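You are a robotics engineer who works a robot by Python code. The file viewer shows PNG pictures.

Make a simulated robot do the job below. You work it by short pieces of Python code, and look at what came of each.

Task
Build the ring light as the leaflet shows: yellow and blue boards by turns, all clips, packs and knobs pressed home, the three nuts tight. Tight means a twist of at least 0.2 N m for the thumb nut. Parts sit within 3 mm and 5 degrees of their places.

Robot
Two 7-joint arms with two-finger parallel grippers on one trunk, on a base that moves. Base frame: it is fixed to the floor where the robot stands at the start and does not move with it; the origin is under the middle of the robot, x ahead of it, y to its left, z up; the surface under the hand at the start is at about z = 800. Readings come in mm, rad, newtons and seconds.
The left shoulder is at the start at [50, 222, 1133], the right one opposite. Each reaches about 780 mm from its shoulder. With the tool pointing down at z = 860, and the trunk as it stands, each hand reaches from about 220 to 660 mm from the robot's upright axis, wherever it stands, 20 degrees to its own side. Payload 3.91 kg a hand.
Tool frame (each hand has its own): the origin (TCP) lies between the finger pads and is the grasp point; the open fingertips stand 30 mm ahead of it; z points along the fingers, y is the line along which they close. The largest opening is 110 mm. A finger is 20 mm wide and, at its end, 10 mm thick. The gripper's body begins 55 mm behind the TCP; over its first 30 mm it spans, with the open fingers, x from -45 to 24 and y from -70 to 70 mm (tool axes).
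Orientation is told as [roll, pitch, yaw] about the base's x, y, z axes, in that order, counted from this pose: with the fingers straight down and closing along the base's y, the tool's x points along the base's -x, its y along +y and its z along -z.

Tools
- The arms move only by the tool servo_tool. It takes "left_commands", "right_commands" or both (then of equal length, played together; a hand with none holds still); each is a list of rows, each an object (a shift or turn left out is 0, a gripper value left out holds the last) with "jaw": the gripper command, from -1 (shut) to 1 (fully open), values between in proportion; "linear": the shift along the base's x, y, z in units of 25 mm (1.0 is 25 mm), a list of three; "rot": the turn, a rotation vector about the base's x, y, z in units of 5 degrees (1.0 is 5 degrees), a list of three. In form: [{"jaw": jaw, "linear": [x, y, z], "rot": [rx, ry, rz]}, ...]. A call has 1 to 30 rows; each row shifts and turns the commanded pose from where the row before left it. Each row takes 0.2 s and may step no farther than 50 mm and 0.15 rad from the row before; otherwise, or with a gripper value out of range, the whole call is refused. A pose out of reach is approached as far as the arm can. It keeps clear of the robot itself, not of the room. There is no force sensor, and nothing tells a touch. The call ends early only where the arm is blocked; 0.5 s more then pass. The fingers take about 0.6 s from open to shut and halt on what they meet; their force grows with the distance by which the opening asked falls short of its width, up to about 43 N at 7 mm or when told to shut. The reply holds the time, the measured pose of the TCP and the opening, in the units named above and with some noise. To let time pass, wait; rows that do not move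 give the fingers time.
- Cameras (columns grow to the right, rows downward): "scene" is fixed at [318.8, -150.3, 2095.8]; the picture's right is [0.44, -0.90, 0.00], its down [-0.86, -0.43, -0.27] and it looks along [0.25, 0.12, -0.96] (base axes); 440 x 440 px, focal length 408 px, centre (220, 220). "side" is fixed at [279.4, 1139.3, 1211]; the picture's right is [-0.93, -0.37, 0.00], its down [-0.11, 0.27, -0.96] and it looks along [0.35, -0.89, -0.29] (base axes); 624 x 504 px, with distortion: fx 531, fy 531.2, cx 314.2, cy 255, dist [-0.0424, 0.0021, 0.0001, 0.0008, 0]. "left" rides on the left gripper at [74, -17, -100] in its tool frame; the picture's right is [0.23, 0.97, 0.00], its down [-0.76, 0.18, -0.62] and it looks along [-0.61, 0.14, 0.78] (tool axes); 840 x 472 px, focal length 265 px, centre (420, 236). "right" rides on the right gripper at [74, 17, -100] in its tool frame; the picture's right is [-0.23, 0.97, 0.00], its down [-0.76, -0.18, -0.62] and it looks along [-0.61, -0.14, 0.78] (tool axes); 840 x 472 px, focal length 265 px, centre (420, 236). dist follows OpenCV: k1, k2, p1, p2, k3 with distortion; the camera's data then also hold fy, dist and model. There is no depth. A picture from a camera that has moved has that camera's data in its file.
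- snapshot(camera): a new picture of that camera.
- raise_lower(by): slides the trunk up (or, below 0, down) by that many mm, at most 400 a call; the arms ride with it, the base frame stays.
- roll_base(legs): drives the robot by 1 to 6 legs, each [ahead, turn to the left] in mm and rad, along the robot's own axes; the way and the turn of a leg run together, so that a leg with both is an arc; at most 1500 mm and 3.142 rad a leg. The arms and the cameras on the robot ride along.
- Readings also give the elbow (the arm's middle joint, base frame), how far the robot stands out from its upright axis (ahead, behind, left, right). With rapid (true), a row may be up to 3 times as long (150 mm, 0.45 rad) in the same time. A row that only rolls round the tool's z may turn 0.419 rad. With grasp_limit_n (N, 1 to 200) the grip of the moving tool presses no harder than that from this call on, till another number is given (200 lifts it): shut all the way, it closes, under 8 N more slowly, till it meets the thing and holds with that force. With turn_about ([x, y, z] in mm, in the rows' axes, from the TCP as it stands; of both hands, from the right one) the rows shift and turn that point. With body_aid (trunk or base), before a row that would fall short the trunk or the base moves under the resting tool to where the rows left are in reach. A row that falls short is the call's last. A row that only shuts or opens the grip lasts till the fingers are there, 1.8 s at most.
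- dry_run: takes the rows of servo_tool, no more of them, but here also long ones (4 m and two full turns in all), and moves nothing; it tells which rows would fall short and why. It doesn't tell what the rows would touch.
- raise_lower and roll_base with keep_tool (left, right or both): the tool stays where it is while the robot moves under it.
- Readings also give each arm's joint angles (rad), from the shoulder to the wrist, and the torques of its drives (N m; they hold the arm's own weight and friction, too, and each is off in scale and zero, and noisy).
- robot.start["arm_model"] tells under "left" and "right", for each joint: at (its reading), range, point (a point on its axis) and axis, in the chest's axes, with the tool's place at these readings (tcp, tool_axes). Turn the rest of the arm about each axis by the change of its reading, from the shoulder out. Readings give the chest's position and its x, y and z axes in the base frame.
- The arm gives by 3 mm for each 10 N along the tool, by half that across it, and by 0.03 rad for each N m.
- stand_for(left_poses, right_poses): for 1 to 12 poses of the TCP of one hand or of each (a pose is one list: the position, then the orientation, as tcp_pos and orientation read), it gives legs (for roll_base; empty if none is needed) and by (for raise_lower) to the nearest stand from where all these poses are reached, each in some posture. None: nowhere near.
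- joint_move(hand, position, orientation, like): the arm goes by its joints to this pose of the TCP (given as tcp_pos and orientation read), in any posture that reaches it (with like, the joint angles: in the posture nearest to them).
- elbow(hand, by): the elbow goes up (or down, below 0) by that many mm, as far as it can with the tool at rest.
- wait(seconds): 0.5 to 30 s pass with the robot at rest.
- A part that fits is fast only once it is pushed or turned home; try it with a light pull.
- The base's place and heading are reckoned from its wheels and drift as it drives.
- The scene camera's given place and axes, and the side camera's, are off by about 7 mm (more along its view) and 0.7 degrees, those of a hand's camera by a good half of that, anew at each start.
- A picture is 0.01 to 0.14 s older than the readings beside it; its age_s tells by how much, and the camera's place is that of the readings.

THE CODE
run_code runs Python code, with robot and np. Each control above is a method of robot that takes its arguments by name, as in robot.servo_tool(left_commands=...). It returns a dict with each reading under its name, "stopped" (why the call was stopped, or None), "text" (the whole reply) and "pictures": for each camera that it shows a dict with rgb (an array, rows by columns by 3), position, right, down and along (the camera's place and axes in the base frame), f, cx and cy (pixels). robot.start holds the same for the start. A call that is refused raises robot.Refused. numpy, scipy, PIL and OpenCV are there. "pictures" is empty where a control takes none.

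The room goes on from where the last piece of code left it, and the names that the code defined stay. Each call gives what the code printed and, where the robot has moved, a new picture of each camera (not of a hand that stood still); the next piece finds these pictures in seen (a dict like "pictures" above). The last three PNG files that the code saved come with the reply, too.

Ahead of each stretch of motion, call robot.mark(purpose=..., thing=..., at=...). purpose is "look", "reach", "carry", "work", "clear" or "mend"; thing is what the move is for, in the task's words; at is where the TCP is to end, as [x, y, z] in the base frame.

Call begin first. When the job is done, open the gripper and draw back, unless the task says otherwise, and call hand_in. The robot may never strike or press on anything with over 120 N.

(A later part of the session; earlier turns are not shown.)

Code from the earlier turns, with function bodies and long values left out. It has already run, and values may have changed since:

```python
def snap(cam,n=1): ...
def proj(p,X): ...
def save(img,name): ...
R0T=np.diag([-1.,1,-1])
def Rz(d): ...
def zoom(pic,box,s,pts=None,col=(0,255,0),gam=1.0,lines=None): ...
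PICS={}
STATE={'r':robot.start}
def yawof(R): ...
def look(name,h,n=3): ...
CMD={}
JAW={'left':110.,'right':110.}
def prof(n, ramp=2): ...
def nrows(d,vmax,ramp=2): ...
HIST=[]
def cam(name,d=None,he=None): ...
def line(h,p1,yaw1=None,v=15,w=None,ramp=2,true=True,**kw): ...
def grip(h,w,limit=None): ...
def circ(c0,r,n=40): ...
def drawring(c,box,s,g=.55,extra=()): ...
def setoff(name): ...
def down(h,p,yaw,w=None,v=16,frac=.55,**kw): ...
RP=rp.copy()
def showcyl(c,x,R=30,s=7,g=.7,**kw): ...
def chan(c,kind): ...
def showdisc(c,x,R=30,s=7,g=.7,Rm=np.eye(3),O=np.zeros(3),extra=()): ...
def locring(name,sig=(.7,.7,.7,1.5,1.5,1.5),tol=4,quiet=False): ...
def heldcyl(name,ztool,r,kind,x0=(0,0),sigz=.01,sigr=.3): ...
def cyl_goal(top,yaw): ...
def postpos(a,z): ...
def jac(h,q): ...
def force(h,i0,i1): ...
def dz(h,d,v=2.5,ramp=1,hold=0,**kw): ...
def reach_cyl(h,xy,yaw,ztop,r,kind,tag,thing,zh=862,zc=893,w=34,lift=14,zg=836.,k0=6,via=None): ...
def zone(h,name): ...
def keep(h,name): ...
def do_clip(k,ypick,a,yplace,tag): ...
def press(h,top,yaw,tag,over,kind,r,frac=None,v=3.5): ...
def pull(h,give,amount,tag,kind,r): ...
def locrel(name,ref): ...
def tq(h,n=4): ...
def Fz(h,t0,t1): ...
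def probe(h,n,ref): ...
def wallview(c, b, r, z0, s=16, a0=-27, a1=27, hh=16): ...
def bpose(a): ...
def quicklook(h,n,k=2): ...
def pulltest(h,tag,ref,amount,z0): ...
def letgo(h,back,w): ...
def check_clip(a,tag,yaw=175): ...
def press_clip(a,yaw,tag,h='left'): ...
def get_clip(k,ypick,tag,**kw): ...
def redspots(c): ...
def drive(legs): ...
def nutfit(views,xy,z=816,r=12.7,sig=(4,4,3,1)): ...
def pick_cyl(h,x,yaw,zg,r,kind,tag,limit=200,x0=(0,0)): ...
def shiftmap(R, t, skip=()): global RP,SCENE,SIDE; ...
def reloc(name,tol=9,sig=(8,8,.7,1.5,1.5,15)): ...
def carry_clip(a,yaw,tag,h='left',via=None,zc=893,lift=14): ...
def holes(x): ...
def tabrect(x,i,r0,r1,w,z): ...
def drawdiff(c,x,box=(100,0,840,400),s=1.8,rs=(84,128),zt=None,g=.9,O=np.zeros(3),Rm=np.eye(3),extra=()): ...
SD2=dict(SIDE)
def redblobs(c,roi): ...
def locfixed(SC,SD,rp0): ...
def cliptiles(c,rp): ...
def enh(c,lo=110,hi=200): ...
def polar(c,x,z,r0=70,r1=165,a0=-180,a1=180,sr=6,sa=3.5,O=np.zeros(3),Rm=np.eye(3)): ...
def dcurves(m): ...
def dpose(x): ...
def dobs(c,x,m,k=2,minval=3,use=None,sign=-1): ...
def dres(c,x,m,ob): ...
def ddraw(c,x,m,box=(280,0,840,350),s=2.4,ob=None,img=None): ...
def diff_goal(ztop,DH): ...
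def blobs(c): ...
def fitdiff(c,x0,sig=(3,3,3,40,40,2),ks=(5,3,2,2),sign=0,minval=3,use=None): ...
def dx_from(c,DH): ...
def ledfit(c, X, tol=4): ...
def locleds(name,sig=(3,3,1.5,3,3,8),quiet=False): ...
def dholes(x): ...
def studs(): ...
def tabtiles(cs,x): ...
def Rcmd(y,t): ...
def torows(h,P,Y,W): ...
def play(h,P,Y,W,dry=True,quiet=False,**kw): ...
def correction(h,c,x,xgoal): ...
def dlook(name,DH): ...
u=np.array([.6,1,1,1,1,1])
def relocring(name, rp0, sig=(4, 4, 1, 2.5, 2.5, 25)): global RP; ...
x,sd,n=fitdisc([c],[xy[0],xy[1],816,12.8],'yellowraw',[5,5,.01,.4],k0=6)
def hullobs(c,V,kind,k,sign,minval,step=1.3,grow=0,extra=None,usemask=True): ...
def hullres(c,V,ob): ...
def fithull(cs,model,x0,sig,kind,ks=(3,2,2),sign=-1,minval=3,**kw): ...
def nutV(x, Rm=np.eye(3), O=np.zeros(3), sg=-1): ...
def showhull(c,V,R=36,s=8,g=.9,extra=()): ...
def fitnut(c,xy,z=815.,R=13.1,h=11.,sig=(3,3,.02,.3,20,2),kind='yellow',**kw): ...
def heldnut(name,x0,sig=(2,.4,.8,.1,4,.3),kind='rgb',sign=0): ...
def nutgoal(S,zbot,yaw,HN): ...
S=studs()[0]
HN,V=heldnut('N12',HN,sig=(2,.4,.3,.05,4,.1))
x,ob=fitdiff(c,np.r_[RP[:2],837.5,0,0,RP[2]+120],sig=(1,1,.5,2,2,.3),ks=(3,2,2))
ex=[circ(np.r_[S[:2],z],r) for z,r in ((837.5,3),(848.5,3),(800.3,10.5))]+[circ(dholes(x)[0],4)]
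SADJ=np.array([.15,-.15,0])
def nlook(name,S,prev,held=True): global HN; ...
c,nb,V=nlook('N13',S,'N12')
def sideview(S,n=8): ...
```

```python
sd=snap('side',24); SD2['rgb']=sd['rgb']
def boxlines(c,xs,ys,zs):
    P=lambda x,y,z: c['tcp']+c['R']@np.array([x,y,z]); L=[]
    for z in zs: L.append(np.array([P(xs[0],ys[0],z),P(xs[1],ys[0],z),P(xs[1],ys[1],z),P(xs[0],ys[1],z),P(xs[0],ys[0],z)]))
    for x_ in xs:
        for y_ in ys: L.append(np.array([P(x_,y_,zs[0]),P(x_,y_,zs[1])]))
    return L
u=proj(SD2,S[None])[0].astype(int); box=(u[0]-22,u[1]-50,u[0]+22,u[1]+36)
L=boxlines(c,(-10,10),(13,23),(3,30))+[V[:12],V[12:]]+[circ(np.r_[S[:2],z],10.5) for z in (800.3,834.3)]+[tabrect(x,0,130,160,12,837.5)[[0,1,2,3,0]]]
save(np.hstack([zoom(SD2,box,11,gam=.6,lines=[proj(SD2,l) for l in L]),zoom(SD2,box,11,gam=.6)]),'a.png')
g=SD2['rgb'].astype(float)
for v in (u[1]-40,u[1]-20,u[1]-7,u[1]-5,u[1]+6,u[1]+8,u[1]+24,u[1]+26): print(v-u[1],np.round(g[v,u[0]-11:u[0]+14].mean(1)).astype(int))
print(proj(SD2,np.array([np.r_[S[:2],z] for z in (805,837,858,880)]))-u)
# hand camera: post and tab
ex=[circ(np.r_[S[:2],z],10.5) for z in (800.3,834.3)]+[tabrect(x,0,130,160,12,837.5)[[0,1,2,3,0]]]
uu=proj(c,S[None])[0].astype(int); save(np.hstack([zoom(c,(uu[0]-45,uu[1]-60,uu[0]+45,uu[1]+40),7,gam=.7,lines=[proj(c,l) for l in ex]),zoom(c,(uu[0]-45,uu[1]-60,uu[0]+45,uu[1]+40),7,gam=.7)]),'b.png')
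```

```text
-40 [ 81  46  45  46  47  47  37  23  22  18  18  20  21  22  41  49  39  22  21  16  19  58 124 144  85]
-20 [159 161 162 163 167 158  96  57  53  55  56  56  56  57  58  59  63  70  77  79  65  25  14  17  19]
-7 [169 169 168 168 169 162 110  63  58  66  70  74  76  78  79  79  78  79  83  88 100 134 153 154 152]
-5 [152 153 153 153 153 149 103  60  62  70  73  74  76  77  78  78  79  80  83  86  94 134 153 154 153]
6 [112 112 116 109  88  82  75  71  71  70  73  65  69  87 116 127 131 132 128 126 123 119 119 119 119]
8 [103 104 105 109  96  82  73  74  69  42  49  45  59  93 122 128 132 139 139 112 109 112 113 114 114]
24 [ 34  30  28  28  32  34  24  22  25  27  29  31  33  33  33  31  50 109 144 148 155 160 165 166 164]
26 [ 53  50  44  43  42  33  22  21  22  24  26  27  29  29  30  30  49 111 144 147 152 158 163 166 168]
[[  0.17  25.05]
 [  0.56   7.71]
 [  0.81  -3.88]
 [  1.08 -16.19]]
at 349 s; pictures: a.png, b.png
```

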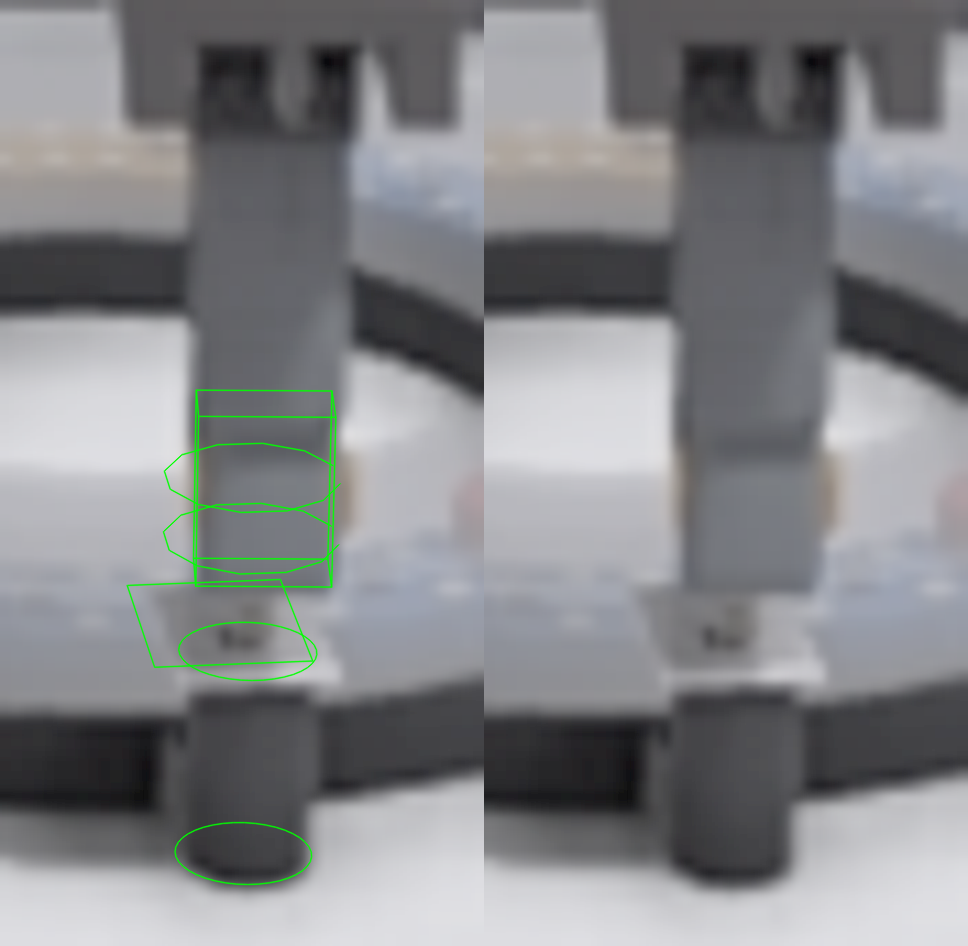

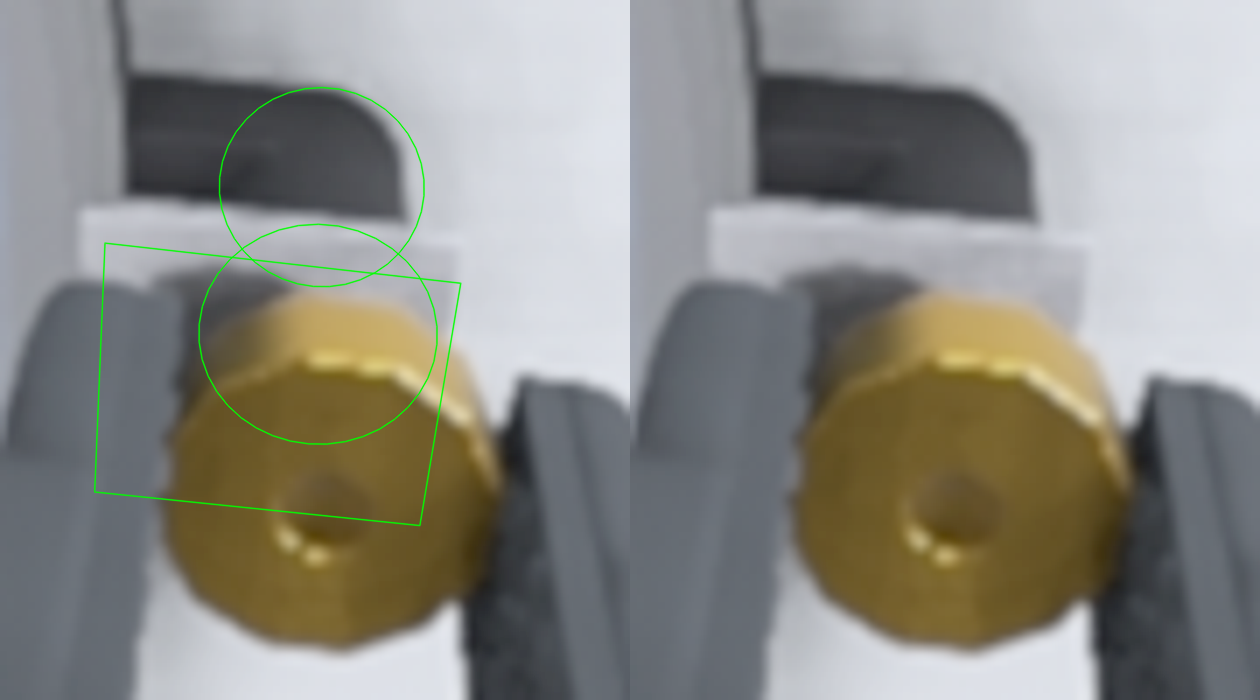

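```python
np.set_printoptions(linewidth=220)
g=SD2['rgb'].astype(float)
print('cols',np.arange(-9,14))
for v in range(-13,4): print('%3d'%v,np.round(g[u[1]+v,u[0]-9:u[0]+14].mean(1)).astype(int))
for v in range(-13,4): print('%3d'%v,np.round(g[u[1]+v,u[0]-9:u[0]+14,0]-g[u[1]+v,u[0]-9:u[0]+14,2]).astype(int))
print(proj(SD2,np.array([c['tcp']+c['R']@np.array(q) for q in [(-10,23,30),(10,23,30),(-10,13,30),(10,13,30),(0,0,20),(0,0,30),(13,0,20),(-13,0,20)]]))-u)
T=[]
for xy in ((459.5,-246),(602.5,-443)):
    uu=proj(SD2,np.array([[xy[0],xy[1],810]]))[0].astype(int); L=[proj(SD2,circ([xy[0],xy[1],z],13)) for z in (804,818)]
    T.append(np.vstack([zoom(SD2,(uu[0]-10,uu[1]-8,uu[0]+10,uu[1]+8),24,gam=.7),zoom(SD2,(uu[0]-10,uu[1]-8,uu[0]+10,uu[1]+8),24,gam=.7,lines=L)]))
save(np.hstack(T),'a.png')
```

```text
cols [-9 -8 -7 -6 -5 -4 -3 -2 -1  0  1  2  3  4  5  6  7  8  9 10 11 12 13]
-13 [199 200 203 182  73  49  58  58  58  59  59  61  63  66  70  71  67  78 140 182 185 181 174]
-12 [201 202 204 183  72  45  56  57  57  58  59  59  59  60  61  60  55  83 172 190 190 188 182]
-11 [202 202 206 184  73  45  55  55  53  53  53  53  53  53  54  54  56  97 194 200 197 192 181]
-10 [203 203 205 186  83  51  53  53  50  49  48  49  48  49  49  51  59  95 168 183 181 173 161]
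 -9 [203 204 206 190 101  57  53  55  53  52  53  54  54  55  55  56  64  86 121 151 163 162 156]
 -8 [193 193 194 179 107  59  55  60  62  62  65  67  68  69  69  70  76  88 108 139 156 155 153]
 -7 [168 168 169 162 110  63  58  66  70  74  76  78  79  79  78  79  83  88 100 134 153 154 152]
 -6 [159 159 159 153 107  63  61  70  74  75  77  78  79  79  80  80  84  86  94 133 154 153 153]
 -5 [153 153 153 149 103  60  62  70  73  74  76  77  78  78  79  80  83  86  94 134 153 154 153]
 -4 [152 151 152 148 102  59  63  71  73  74  76  77  77  77  78  79  82  86  96 135 153 154 153]
 -3 [150 149 150 147 105  60  63  71  74  75  76  77  77  77  78  78  81  86 101 137 153 154 153]
 -2 [147 145 146 145 113  62  63  71  74  75  76  76  77  77  77  78  81  91 124 152 155 153 153]
 -1 [143 143 144 146 116  64  64  72  74  74  75  76  77  77  77  77  81  99 147 152 145 139 143]
  0 [143 143 145 144 116  64  65  72  74  74  75  75  76  76  76  77  80  96 135 133 134 132 140]
  1 [140 142 144 137 110  63  64  71  72  73  73  74  74  75  75  76  80  99 133 131 132 133 135]
  2 [135 143 146 134 105  62  61  67  68  68  69  69  69  69  69  71  78 105 137 132 129 130 132]
  3 [117 107 102  92  82  64  61  64  64  65  65  65  68  70  70  70  80 118 131 122 114 115 119]
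-13 [-6 -6 -6 -6 -5 -5 -5 -6 -6 -5 -6 -6 -6 -6 -7 -7 -8 -7 -7 -7 -6 -6 -6]
-12 [-7 -7 -6 -5 -4 -4 -4 -5 -6 -6 -6 -6 -6 -6 -7 -7 -6 -6 -6 -6 -7 -7 -6]
-11 [-7 -6 -5 -3 -1 -1 -3 -5 -6 -5 -6 -6 -6 -6 -5 -7 -6 -4 -2 -3 -5 -7 -7]
-10 [-7 -6 -4  0  3  3 -2 -4 -6 -6 -6 -6 -6 -6 -6 -6 -5  0  3  1 -4 -7 -8]
 -9 [-6 -6 -3  3  8  6  0 -5 -6 -6 -7 -6 -7 -7 -7 -6 -4  6 12  9  0 -6 -8]
 -8 [-7 -6 -3  5 12  8  0 -5 -7 -6 -7 -8 -8 -8 -8 -7 -3  8 18 14  2 -5 -8]
 -7 [ -8  -7  -3   6  12   9   0  -6  -8  -8  -9  -8  -8  -9 -10  -8  -4   9  21  16   3  -6  -8]
 -6 [ -8  -7  -3   6  13   8   0  -6  -8  -9  -9  -9  -9  -9 -10  -9  -4   9  20  16   2  -5  -8]
 -5 [ -8  -7  -3   5  11   6  -2  -7  -9  -8  -9  -9  -9 -10 -10  -8  -3   9  19  14   1  -6  -8]
 -4 [-8 -7 -3  4  9  5 -3 -7 -9 -9 -9 -9 -9 -9 -9 -9 -4  8 17 12  1 -6 -8]
 -3 [ -8  -7  -4   1   5   1  -4  -8  -9  -9  -9  -9  -9 -10  -9  -8  -5   4  12   8  -2  -8  -8]
 -2 [ -8  -7  -6  -3  -1  -2  -6  -8  -8  -9  -9  -9  -9  -9 -10  -9  -7  -1   3   0  -6  -9 -10]
 -1 [ -8  -7  -7  -6  -5  -5  -7  -8  -8  -9  -9  -9  -9  -9  -9 -10  -9  -8  -7 -10 -12 -13 -12]
  0 [ -8  -7  -8  -9  -8  -7  -7  -8  -9  -9  -9  -8  -9  -9  -9 -10 -10 -14 -16 -16 -15 -14 -14]
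  1 [ -8  -7  -8 -10 -10  -9  -7  -8  -8  -8  -8  -8  -8  -9  -9 -10 -12 -16 -18 -17 -15 -16 -17]
  2 [ -9  -6  -7  -8  -9  -8  -7  -7  -7  -7  -7  -7  -7  -8  -8 -10 -13 -18 -19 -17 -14 -17 -20]
  3 [ -9  -6  -4  -6  -7  -6  -6  -5  -5  -5  -5  -5  -6  -7  -9 -10 -14 -17 -20 -19 -17 -19 -23]
[[-4.2   3.28]
 [ 8.15  3.37]
 [-4.41  0.75]
 [ 7.81  0.84]
 [ 1.46 -7.98]
 [ 1.35 -2.42]
 [ 9.32 -7.93]
 [-6.4  -8.03]]
at 349 s; pictures: a.png
```

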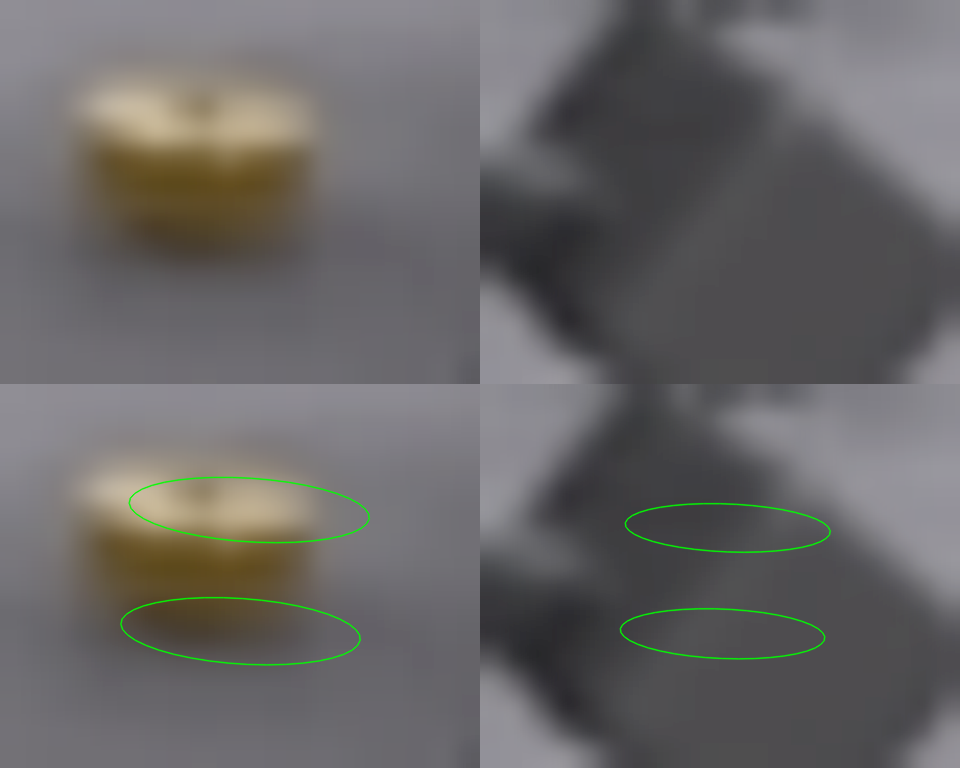

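```python
NB=14.
def nutgoal(S,zbot,yaw,HN): return np.r_[S[:2],zbot]-Rz(yaw)@R0T@np.array([HN[0],HN[1],HN[2]+NB])
HN,V=heldnut('N13',[1,.1,19.2,13.0,-5,9.5],sig=(2,.4,.3,.08,4,.3))
def nlook(name,S,held=True,n=8):
    global HN
    look(name,'left',n); PICS[name]['d']=np.zeros(6); locring(name,sig=(1.5,1.5,1,2,2,3),tol=5,quiet=True); c=locleds(name,sig=(1.5,1.5,1,2,2,3),quiet=True)
    x0=HN.copy(); x0[3]=NR; HN,V=heldnut(name,x0,sig=(2,.4 if held else 2,.4 if held else 2,.02,4,.1)); nb=c['tcp']+c['R']@[HN[0],HN[1],HN[2]+NB]
    print('tcp',c['tcp'],'d',PICS[name]['d'],'nut bottom vs stud tip',nb-S,'tilt',1000*c['R'][:2,2])
    return c,nb,V
NR=HN[3]
S=studs()[0]+[.15,-.4,0]; nb=c['tcp']+c['R']@[HN[0],HN[1],HN[2]+NB]; d=S-nb; print(d)
robot.mark(purpose='work',thing='thumb nut',at=[float(S[0]),float(S[1]),872.])
p0=CMD['left']['p']; u_=np.array([.6,1,1,1,1]); zz=np.array([.2,.8,2.3,4,5.3])
play('left',p0+np.outer(u_,[d[0],d[1],0])-np.outer(zz,[0,0,1]),np.full(5,CMD['left']['yaw']),np.zeros(5))
c,nb,V=nlook('N14',S); print(force('left',-2,-1)); save(sideview(S,16),'a.png'); save(showhull(c,V,R=50,s=8),'b.png')
```

```text
N13 held nut [ 1.   -0.08 19.23 13.   -5.78  9.35] [0.18 0.08 0.28 0.05 1.12 0.25] (73, 0.31843373394339186)
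[ 2.12 -0.21 -2.92]
left t=349.9 n=5 cmd [529.19 358.25 881.01] 379.3 err [-0.79 -4.75 -0.61] mrad [-5.  3.  9.] w 24.7 q [ 0.61  2.22 -2.06  1.35 -0.28  0.77  2.68] elb z 1264.9
N14 cam rel [ 72.93 -16.55 -99.57] rot dev mrad [ 0.86 -1.31  2.31]
N14 held nut [ 1.32 -0.12 18.84 13.01 -6.6   9.39] [0.19 0.07 0.3  0.02 1.13 0.1 ] (71, 0.373873066891959)
tcp [529.09 354.11 880.83] d [ 0.3   0.33  0.59  0.02 -0.24 -0.91] nut bottom vs stud tip [ 0.75 -1.1  -1.49] tilt [-2.36 -5.61]
[ 1.84  0.86  1.89 -0.14  0.07 -0.07]
at 350 s; pictures: scene, left, side, a.png, b.png
```

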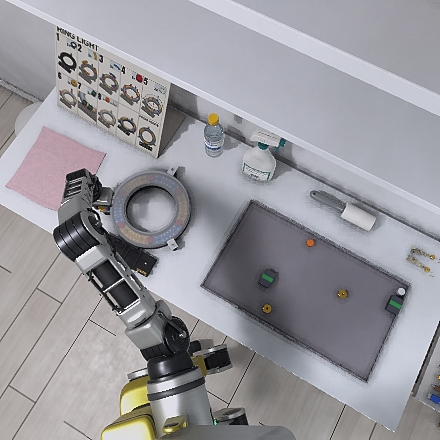

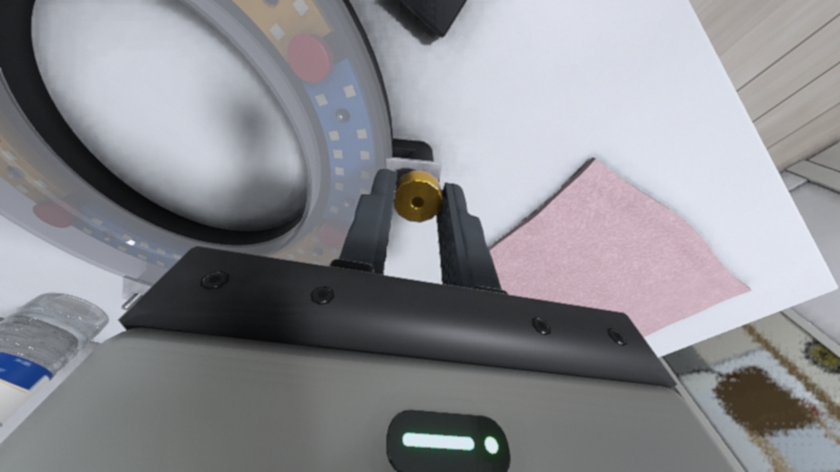

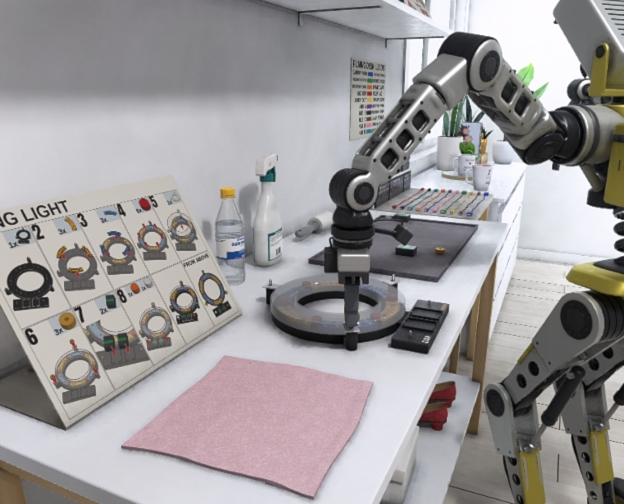

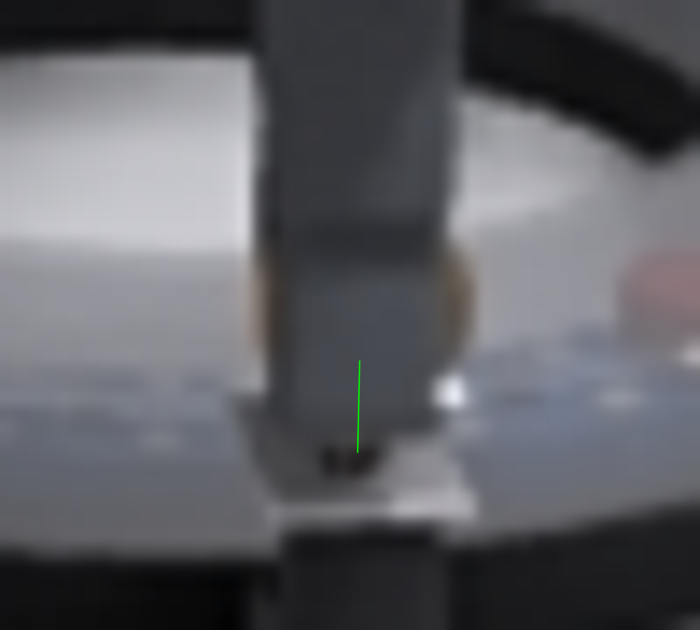

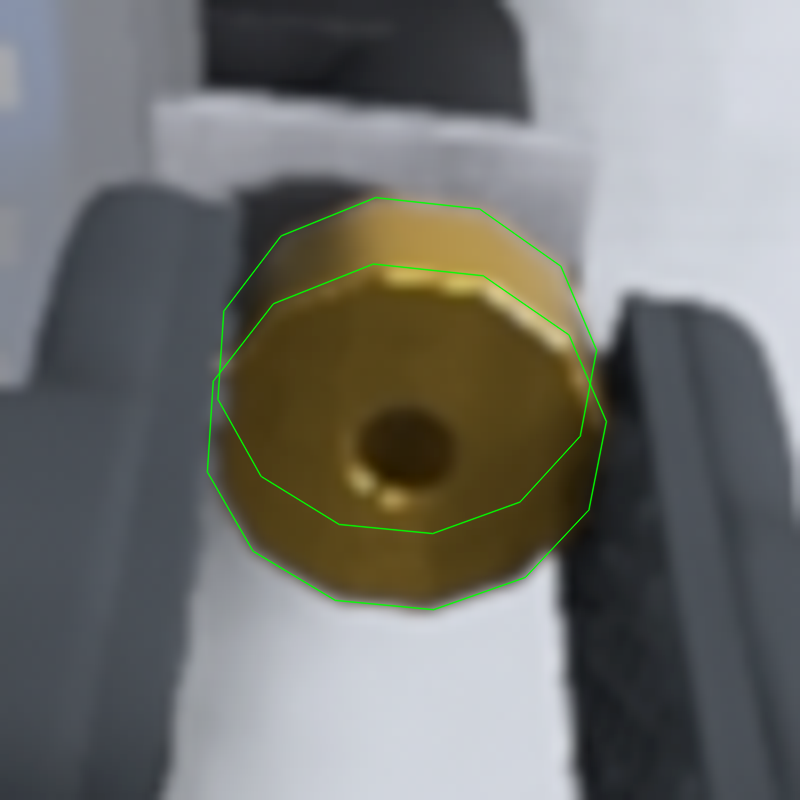

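```python
p0=CMD['left']['p']; u_=np.array([.5,1]); 
play('left',p0+np.outer(u_,[-.4,.6,-3.2]),np.full(2,CMD['left']['yaw']),np.zeros(2),dry=False)
c,nb,V=nlook('N15',S); print(force('left',-2,-1),HIST[-1]['tq']); save(sideview(S,16),'a.png')
```

```text
left t=350.6 n=2 cmd [528.79 358.85 877.81] 379.3 err [-1.49 -5.05  0.49] mrad [-5.  0.  9.] w 24.7 q [ 0.61  2.21 -2.07  1.36 -0.28  0.76  2.68] elb z 1262.4
N15 cam rel [ 71.96 -16.26 -99.18] rot dev mrad [ 0.18 -0.01  1.45]
N15 held nut [ 1.59 -0.18 18.44 13.   -5.09  9.44] [0.17 0.07 0.28 0.02 1.07 0.1 ] (72, 0.36863222206558416)
tcp [528.8  354.27 878.87] d [ 0.82 -0.07  0.9  -0.21 -0.62 -0.46] nut bottom vs stud tip [ 0.32 -1.08 -3.05] tilt [ 0.46 -5.67]
[-1.2   0.22 -1.49  0.05 -0.05  0.02] [-3.77, 10.77, 1.29, -4.65, 0.13, -0.11, 0.14]
at 351 s; pictures: scene, side, a.png
```

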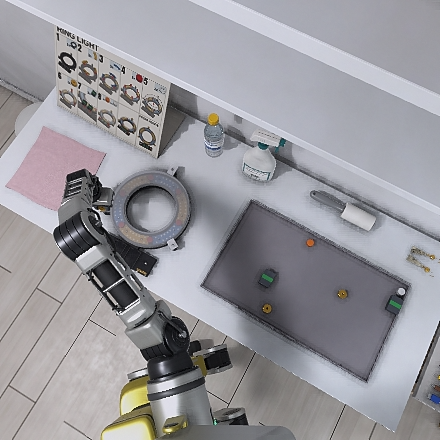

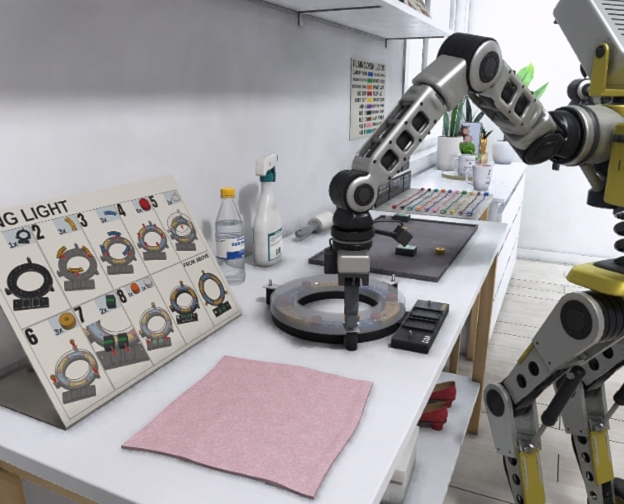

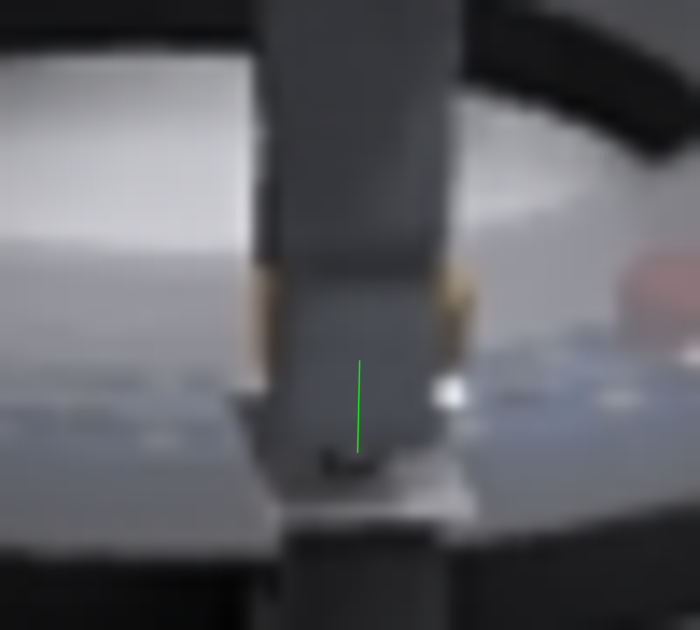

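```python
HN=np.array([1.1,-.1,19.1,13.,-5.5,9.4]); HN0=HN.copy()
def nlook(name,S,held=True,n=8):
    look(name,'left',n); PICS[name]['d']=np.zeros(6); locring(name,sig=(1.5,1.5,1,2,2,3),tol=5,quiet=True); c=locleds(name,sig=(1.5,1.5,1,2,2,3),quiet=True)
    hn,V=heldnut(name,HN0,sig=(2,.4 if held else 2,.3 if held else 2,.02,8,.1)); nb=c['tcp']+c['R']@[hn[0],hn[1],hn[2]+NB]
    print('tcp',c['tcp'],'d',PICS[name]['d'],'nut bottom vs stud tip',nb-S,'tilt',1000*c['R'][:2,2])
    return c,nb,V
def spin(h,deg,feed=0.,ecc=(0,0),pre=0.,v=20.,w=None,shift=(0,0),ramp=2,**kw):
    n=nrows(deg,v,ramp); s=prof(n,ramp); y0=CMD[h]['yaw']; Y=y0+deg*s; e=np.r_[ecc,0.]
    P=np.array([CMD[h]['p']+Rz(y0)@R0T@e-Rz(y)@R0T@e for y in Y]); P[:,2]-=feed*s+pre*np.clip(np.arange(1,n+1)/2,0,1); P[:,:2]+=np.outer(s,shift)
    Wd=np.full(n,JAW[h] if w is None else w)
    try: return play(h,P,Y,Wd,**kw)
    except robot.Refused as ex:
        print('refused:',ex); return play(h,P,Y,Wd,rapid=True,**kw)
r=spin('left',-180,feed=1.,ecc=(1.1,-.2),pre=1.,v=16); print(HIST[-1]['tq'],force('left',-2,-1))
c,nb,V=nlook('N16',S); save(sideview(S,16),'a.png')
```

```text
left t=353.8 n=14 cmd [526.85 357.74 875.81] 199.3 err [-1.05 -4.94 -0.41] mrad [ 4. -1.  0.] w 24.7 q [ 1.17  2.4  -1.95  1.38 -1.1   1.02 -0.04] elb z 1206.7
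[-5.46, 5.21, 5.21, -3.53, -0.2, -0.7, 0.1] [ 6.84 -2.71  4.27  0.57  0.56 -0.18]
N16 cam rel [ 73.48 -17.56 -99.18] rot dev mrad [ 0.15 -0.74  1.58]
N16 held nut [ 2.06 -0.21 17.61 13.02 -5.14  9.54] [0.22 0.08 0.37 0.02 0.94 0.12] (73, 0.18571724906466636)
tcp [526.59 353.52 874.79] d [ 1.09  0.56 -0.3  -1.34  1.57 15.67] nut bottom vs stud tip [ 1.35  0.06 -6.31] tilt [-1.44  3.04]
at 354 s; pictures: scene, left, side, a.png
```

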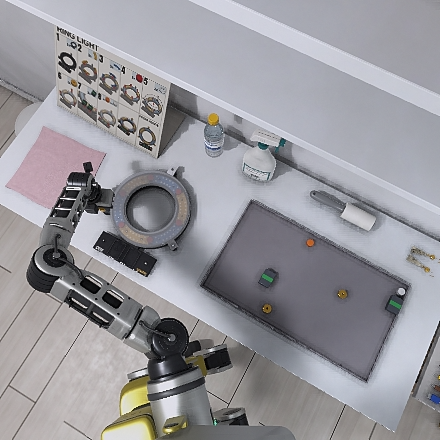

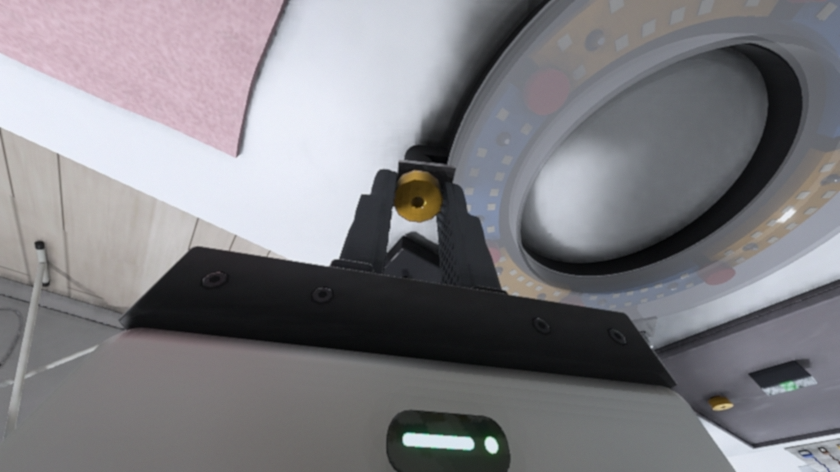

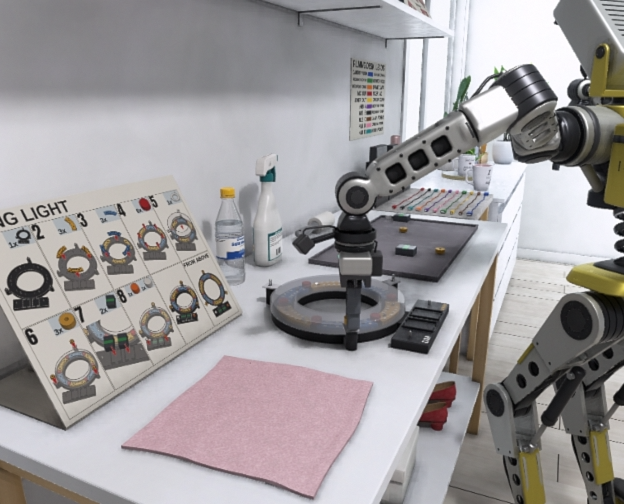

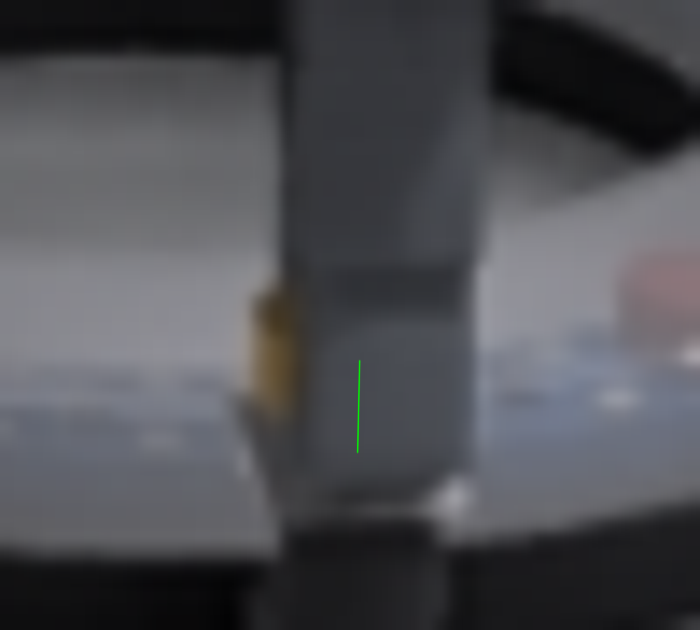

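```python
print(STATE['r']["left joints allow a turn about the tool's z of"])
HN0=np.array([1.7,-.2,18.2,13.,-5.5,9.4]); NB=15.
r=spin('left',-150,feed=3.,ecc=(1.7,-.2),v=16); print(HIST[-1]['tq'],force('left',-2,-1))
look('N17','left',8); c=cam('N17'); print(c['tcp']); hn,V=heldnut('N17',HN0,sig=(2,.4,.3,.02,8,.1)); save(sideview(S,16),'a.png')
save(np.hstack([zoom(cam(k),(380,140,460,235),5) for k in ('N13','N15','N16','N17')]),'b.png')
```

```text
[2.967, -4.189]
left t=356.5 n=12 cmd [529.34 359.91 872.81] 49.3 err [-0.84 -5.11  0.19] mrad [-4. -0.  9.] w 24.7 q [ 1.42  2.45 -1.88  1.35 -1.35  1.21 -2.59] elb z 1158.7
[-5.59, 0.87, 4.65, -2.32, -0.38, -0.56, 0.03] [ 1.88 -1.86 -3.52  0.29  0.37 -0.13]
N17 cam rel [  72.58  -16.88 -100.53] rot dev mrad [-1.18  0.29  0.72]
[528.82 355.27 873.21]
N17 held nut [ 2.07 -0.11 17.94 13.01 -5.66  9.45] [0.15 0.07 0.24 0.02 1.1  0.1 ] (73, 0.4267990049219087)
at 357 s; pictures: scene, left, side, a.png, b.png
```

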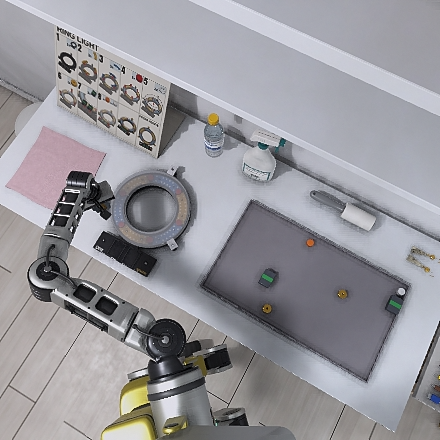

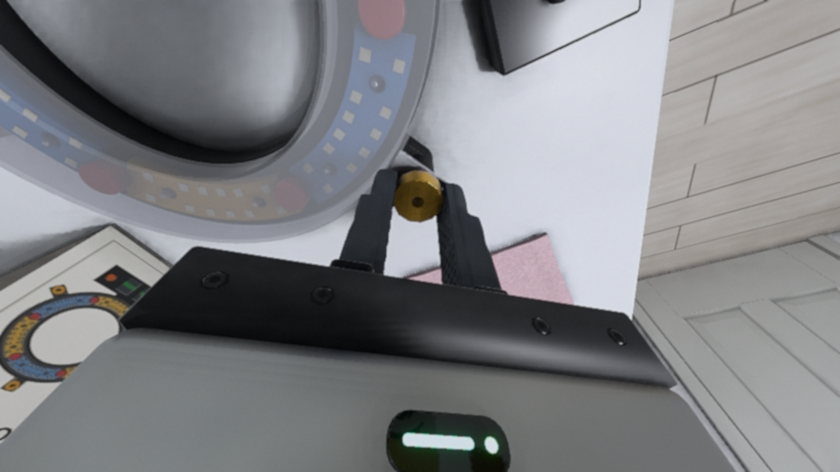

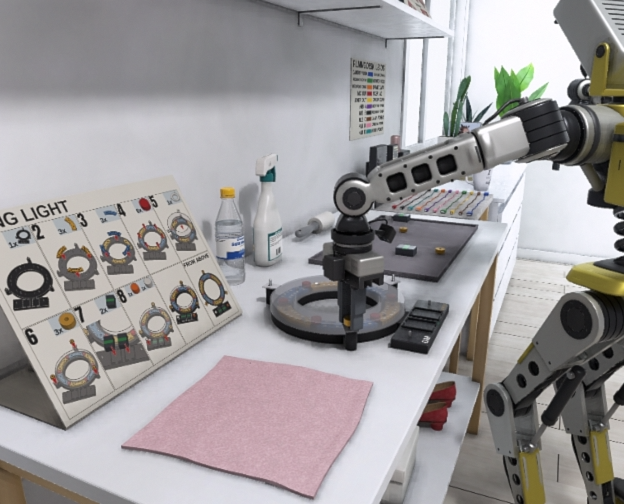

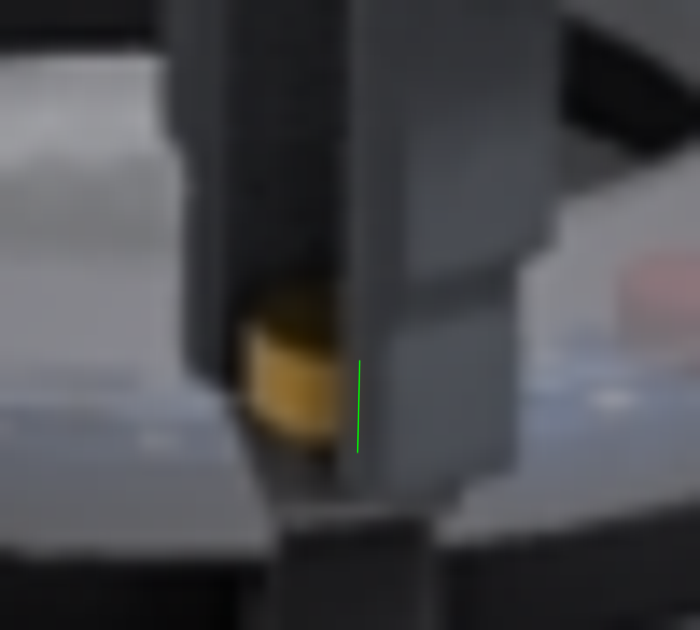

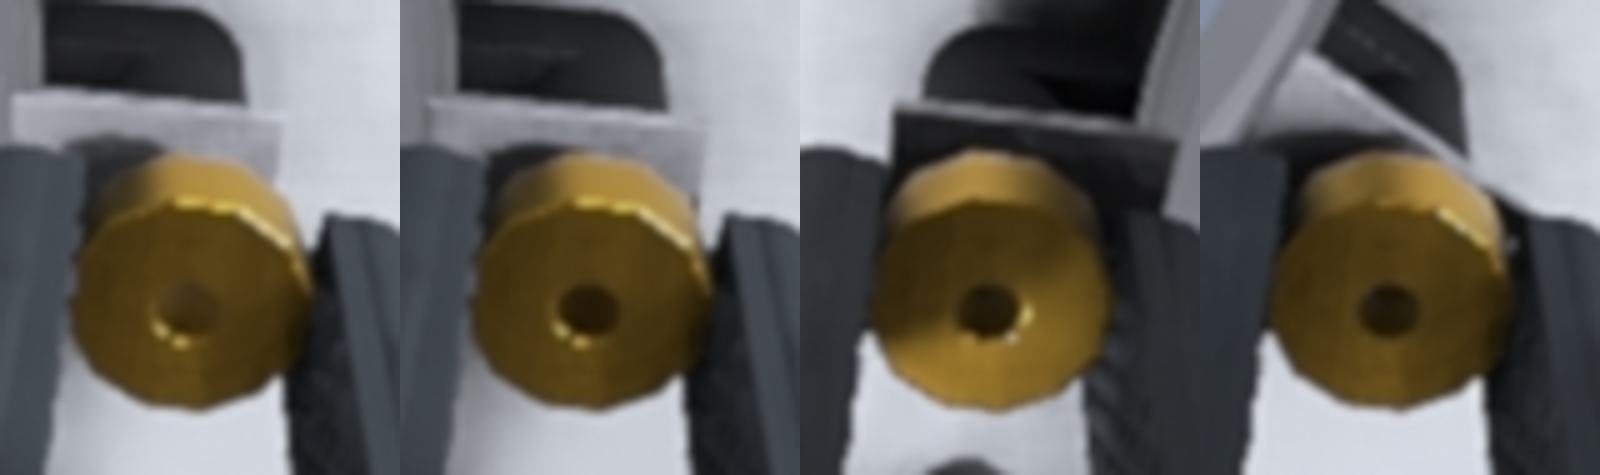

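```python
def regrip(h,deg,shift,dzz,limit,wopen=37):
    grip(h,wopen,limit=200)
    r=spin(h,deg,feed=-dzz,shift=shift,v=23.5,ramp=1)
    return r
e=Rz(CMD['left']['yaw'])@R0T@np.array([1.8,-.2,0])
regrip('left',330,e[:2],1.5,20)
look('N18','left',8); PICS['N18']['d']=np.zeros(6); locring('N18',sig=(1.5,1.5,1,2,2,3),tol=5,quiet=True); c=locleds('N18',sig=(1.5,1.5,1,2,2,3))
hn,V=heldnut('N18',[0,0,19.5,13,-5,9.4],sig=(2,2,2,.02,10,.1)); print('nut top',c['tcp']+c['R']@hn[:3],S); save(showhull(c,V,R=50,s=8),'b.png'); save(sideview(S,16),'a.png'); print(HIST[-1]['tq'])
```

```text
left t=357.3 n=1 cmd [529.34 359.91 872.81] 49.3 err [-0.54 -3.71 -0.71] mrad [-4. -0.  8.] w 36.6 q [ 1.42  2.45 -1.88  1.34 -1.35  1.21 -2.59] elb z 1158.7
left t=360.9 n=16 cmd [528.32 358.42 874.31] 379.3 err [-0.42 -4.32 -2.11] mrad [-7. -1. 10.] w 36.6 q [ 0.65  2.22 -2.08  1.36 -0.32  0.76  2.7 ] elb z 1257.6
N18 cam rel [  73.05  -16.4  -100.71] rot dev mrad [ 1.59 -0.74  2.69]
N18 leds 8 d [-1.85 -0.24  0.61  0.1  -0.09 -4.39] tcp [526.37 354.16 873.1 ]
  board 180 2 mean px [ 2.52 -0.27] sd [0.21 0.2 ]
  board 120 6 mean px [-0.15  0.14] sd [0.37 0.24]
N18 held nut [ 0.7  -0.61 17.34 13.   -6.08  9.5 ] [0.18 0.05 0.3  0.02 0.79 0.1 ] (115, 0.2591417563630005)
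nut top [525.95 353.22 855.76] [527.06 354.47 849.49]
[-4.15, 10.43, 1.21, -4.76, 0.15, 0.03, 0.15]
at 361 s; pictures: scene, left, side, b.png, a.png
```

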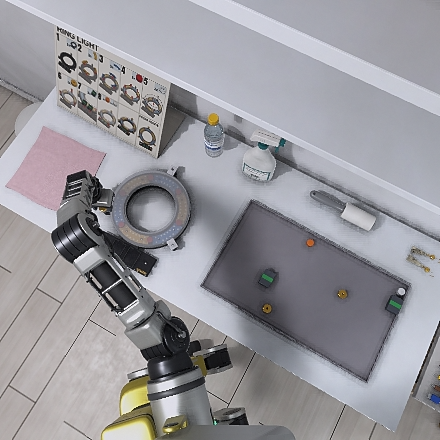

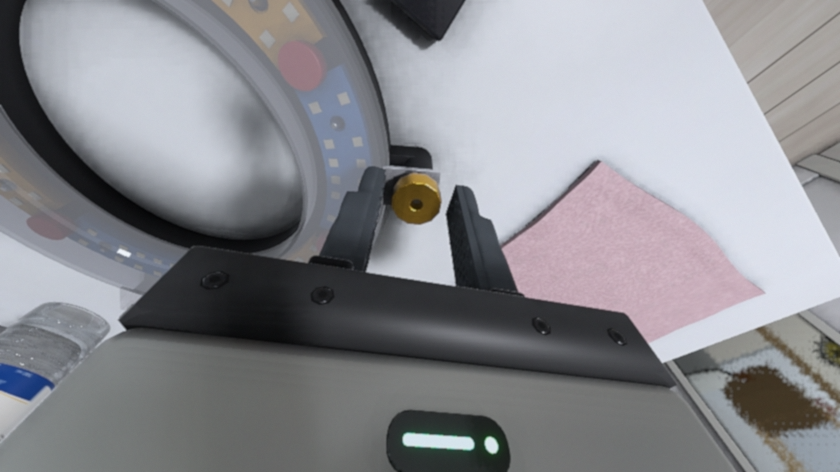

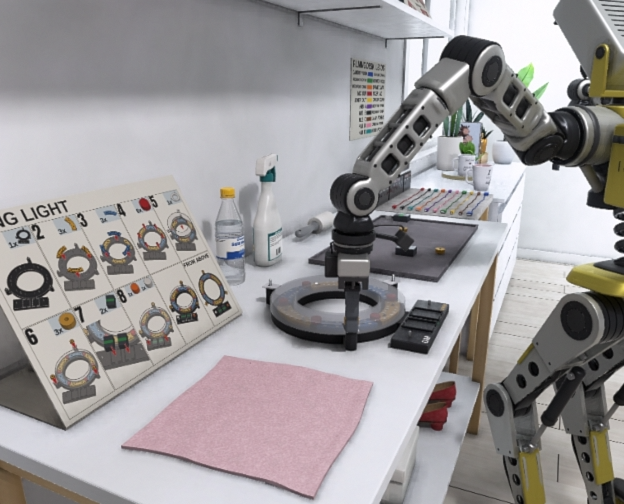

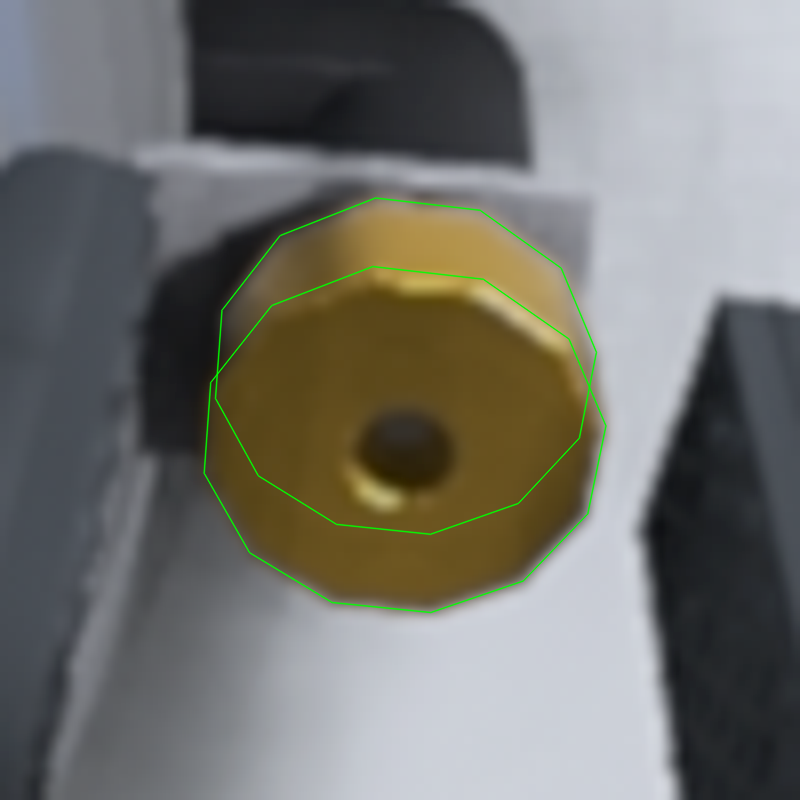

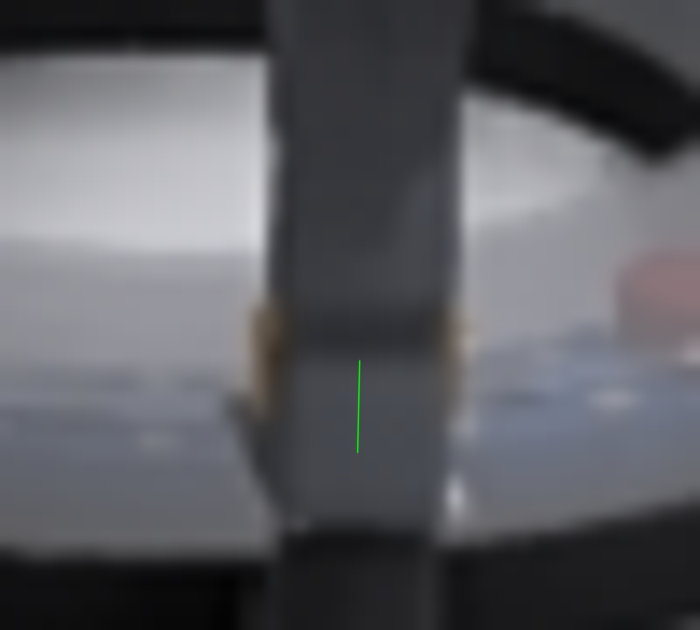

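```python
p=CMD['left']['p']+Rz(CMD['left']['yaw'])@R0T@np.array([.2,-.5,0])+[0,0,1.5]
play('left',[p,p],[CMD['left']['yaw']]*2,[37,0],dry=False,grasp_limit_n=20); print(HIST[-1]['tq'])
look('N19','left',4); hn,V=heldnut('N19',[0,0,19,13,-5,9.4],sig=(2,2,2,.02,10,.1))
r=spin('left',-120,feed=1.8,v=16); print(HIST[-1]['tq'],force('left',-2,-1))
look('N1a','left',4); print(cam('N1a')['tcp']); hn,V=heldnut('N1a',hn,sig=(2,2,2,.02,10,.1)); save(sideview(S,16),'a.png')
save(np.hstack([zoom(cam(k),(380,140,460,235),6) for k in ('N19','N1a')]),'b.png')
```

```text
left t=362.3 n=2 cmd [528.3  357.88 875.81] 379.3 err [-1.7  -4.28 -1.01] mrad [-4.  1. 12.] w 24.4 q [ 0.64  2.23 -2.06  1.36 -0.32  0.76  2.7 ] elb z 1261.3
[-3.37, 9.22, 2.69, -3.91, 0.34, 0.17, 0.18]
N19 cam rel [  73.13  -16.71 -100.09] rot dev mrad [-0.98 -3.09  0.65]
N19 held nut [ 0.88 -0.17 19.02 13.   -4.    9.4 ] [0.21 0.08 0.35 0.02 1.07 0.1 ] (66, 0.30078741026571165)
left t=364.7 n=10 cmd [528.3  357.88 874.01] 259.3 err [-1.9  -4.78  0.49] mrad [6. 4. 7.] w 24.4 q [ 1.03  2.36 -1.99  1.37 -0.93  0.93  0.95] elb z 1225.1
[-4.18, 6.07, 3.18, -3.01, 0.05, 0.11, 0.08] [ 1.87 -0.85 -2.87  0.23  0.26 -0.16]
N1a cam rel [ 74.24 -16.98 -99.05] rot dev mrad [-0.54  1.38 -1.6 ]
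[526.46 353.22 874.1 ]
N1a held nut [ 1.19 -0.25 18.38 13.   -4.76  9.42] [0.21 0.08 0.35 0.02 1.02 0.1 ] (73, 0.18405940509174049)
at 365 s; pictures: scene, left, side, a.png, b.png
```

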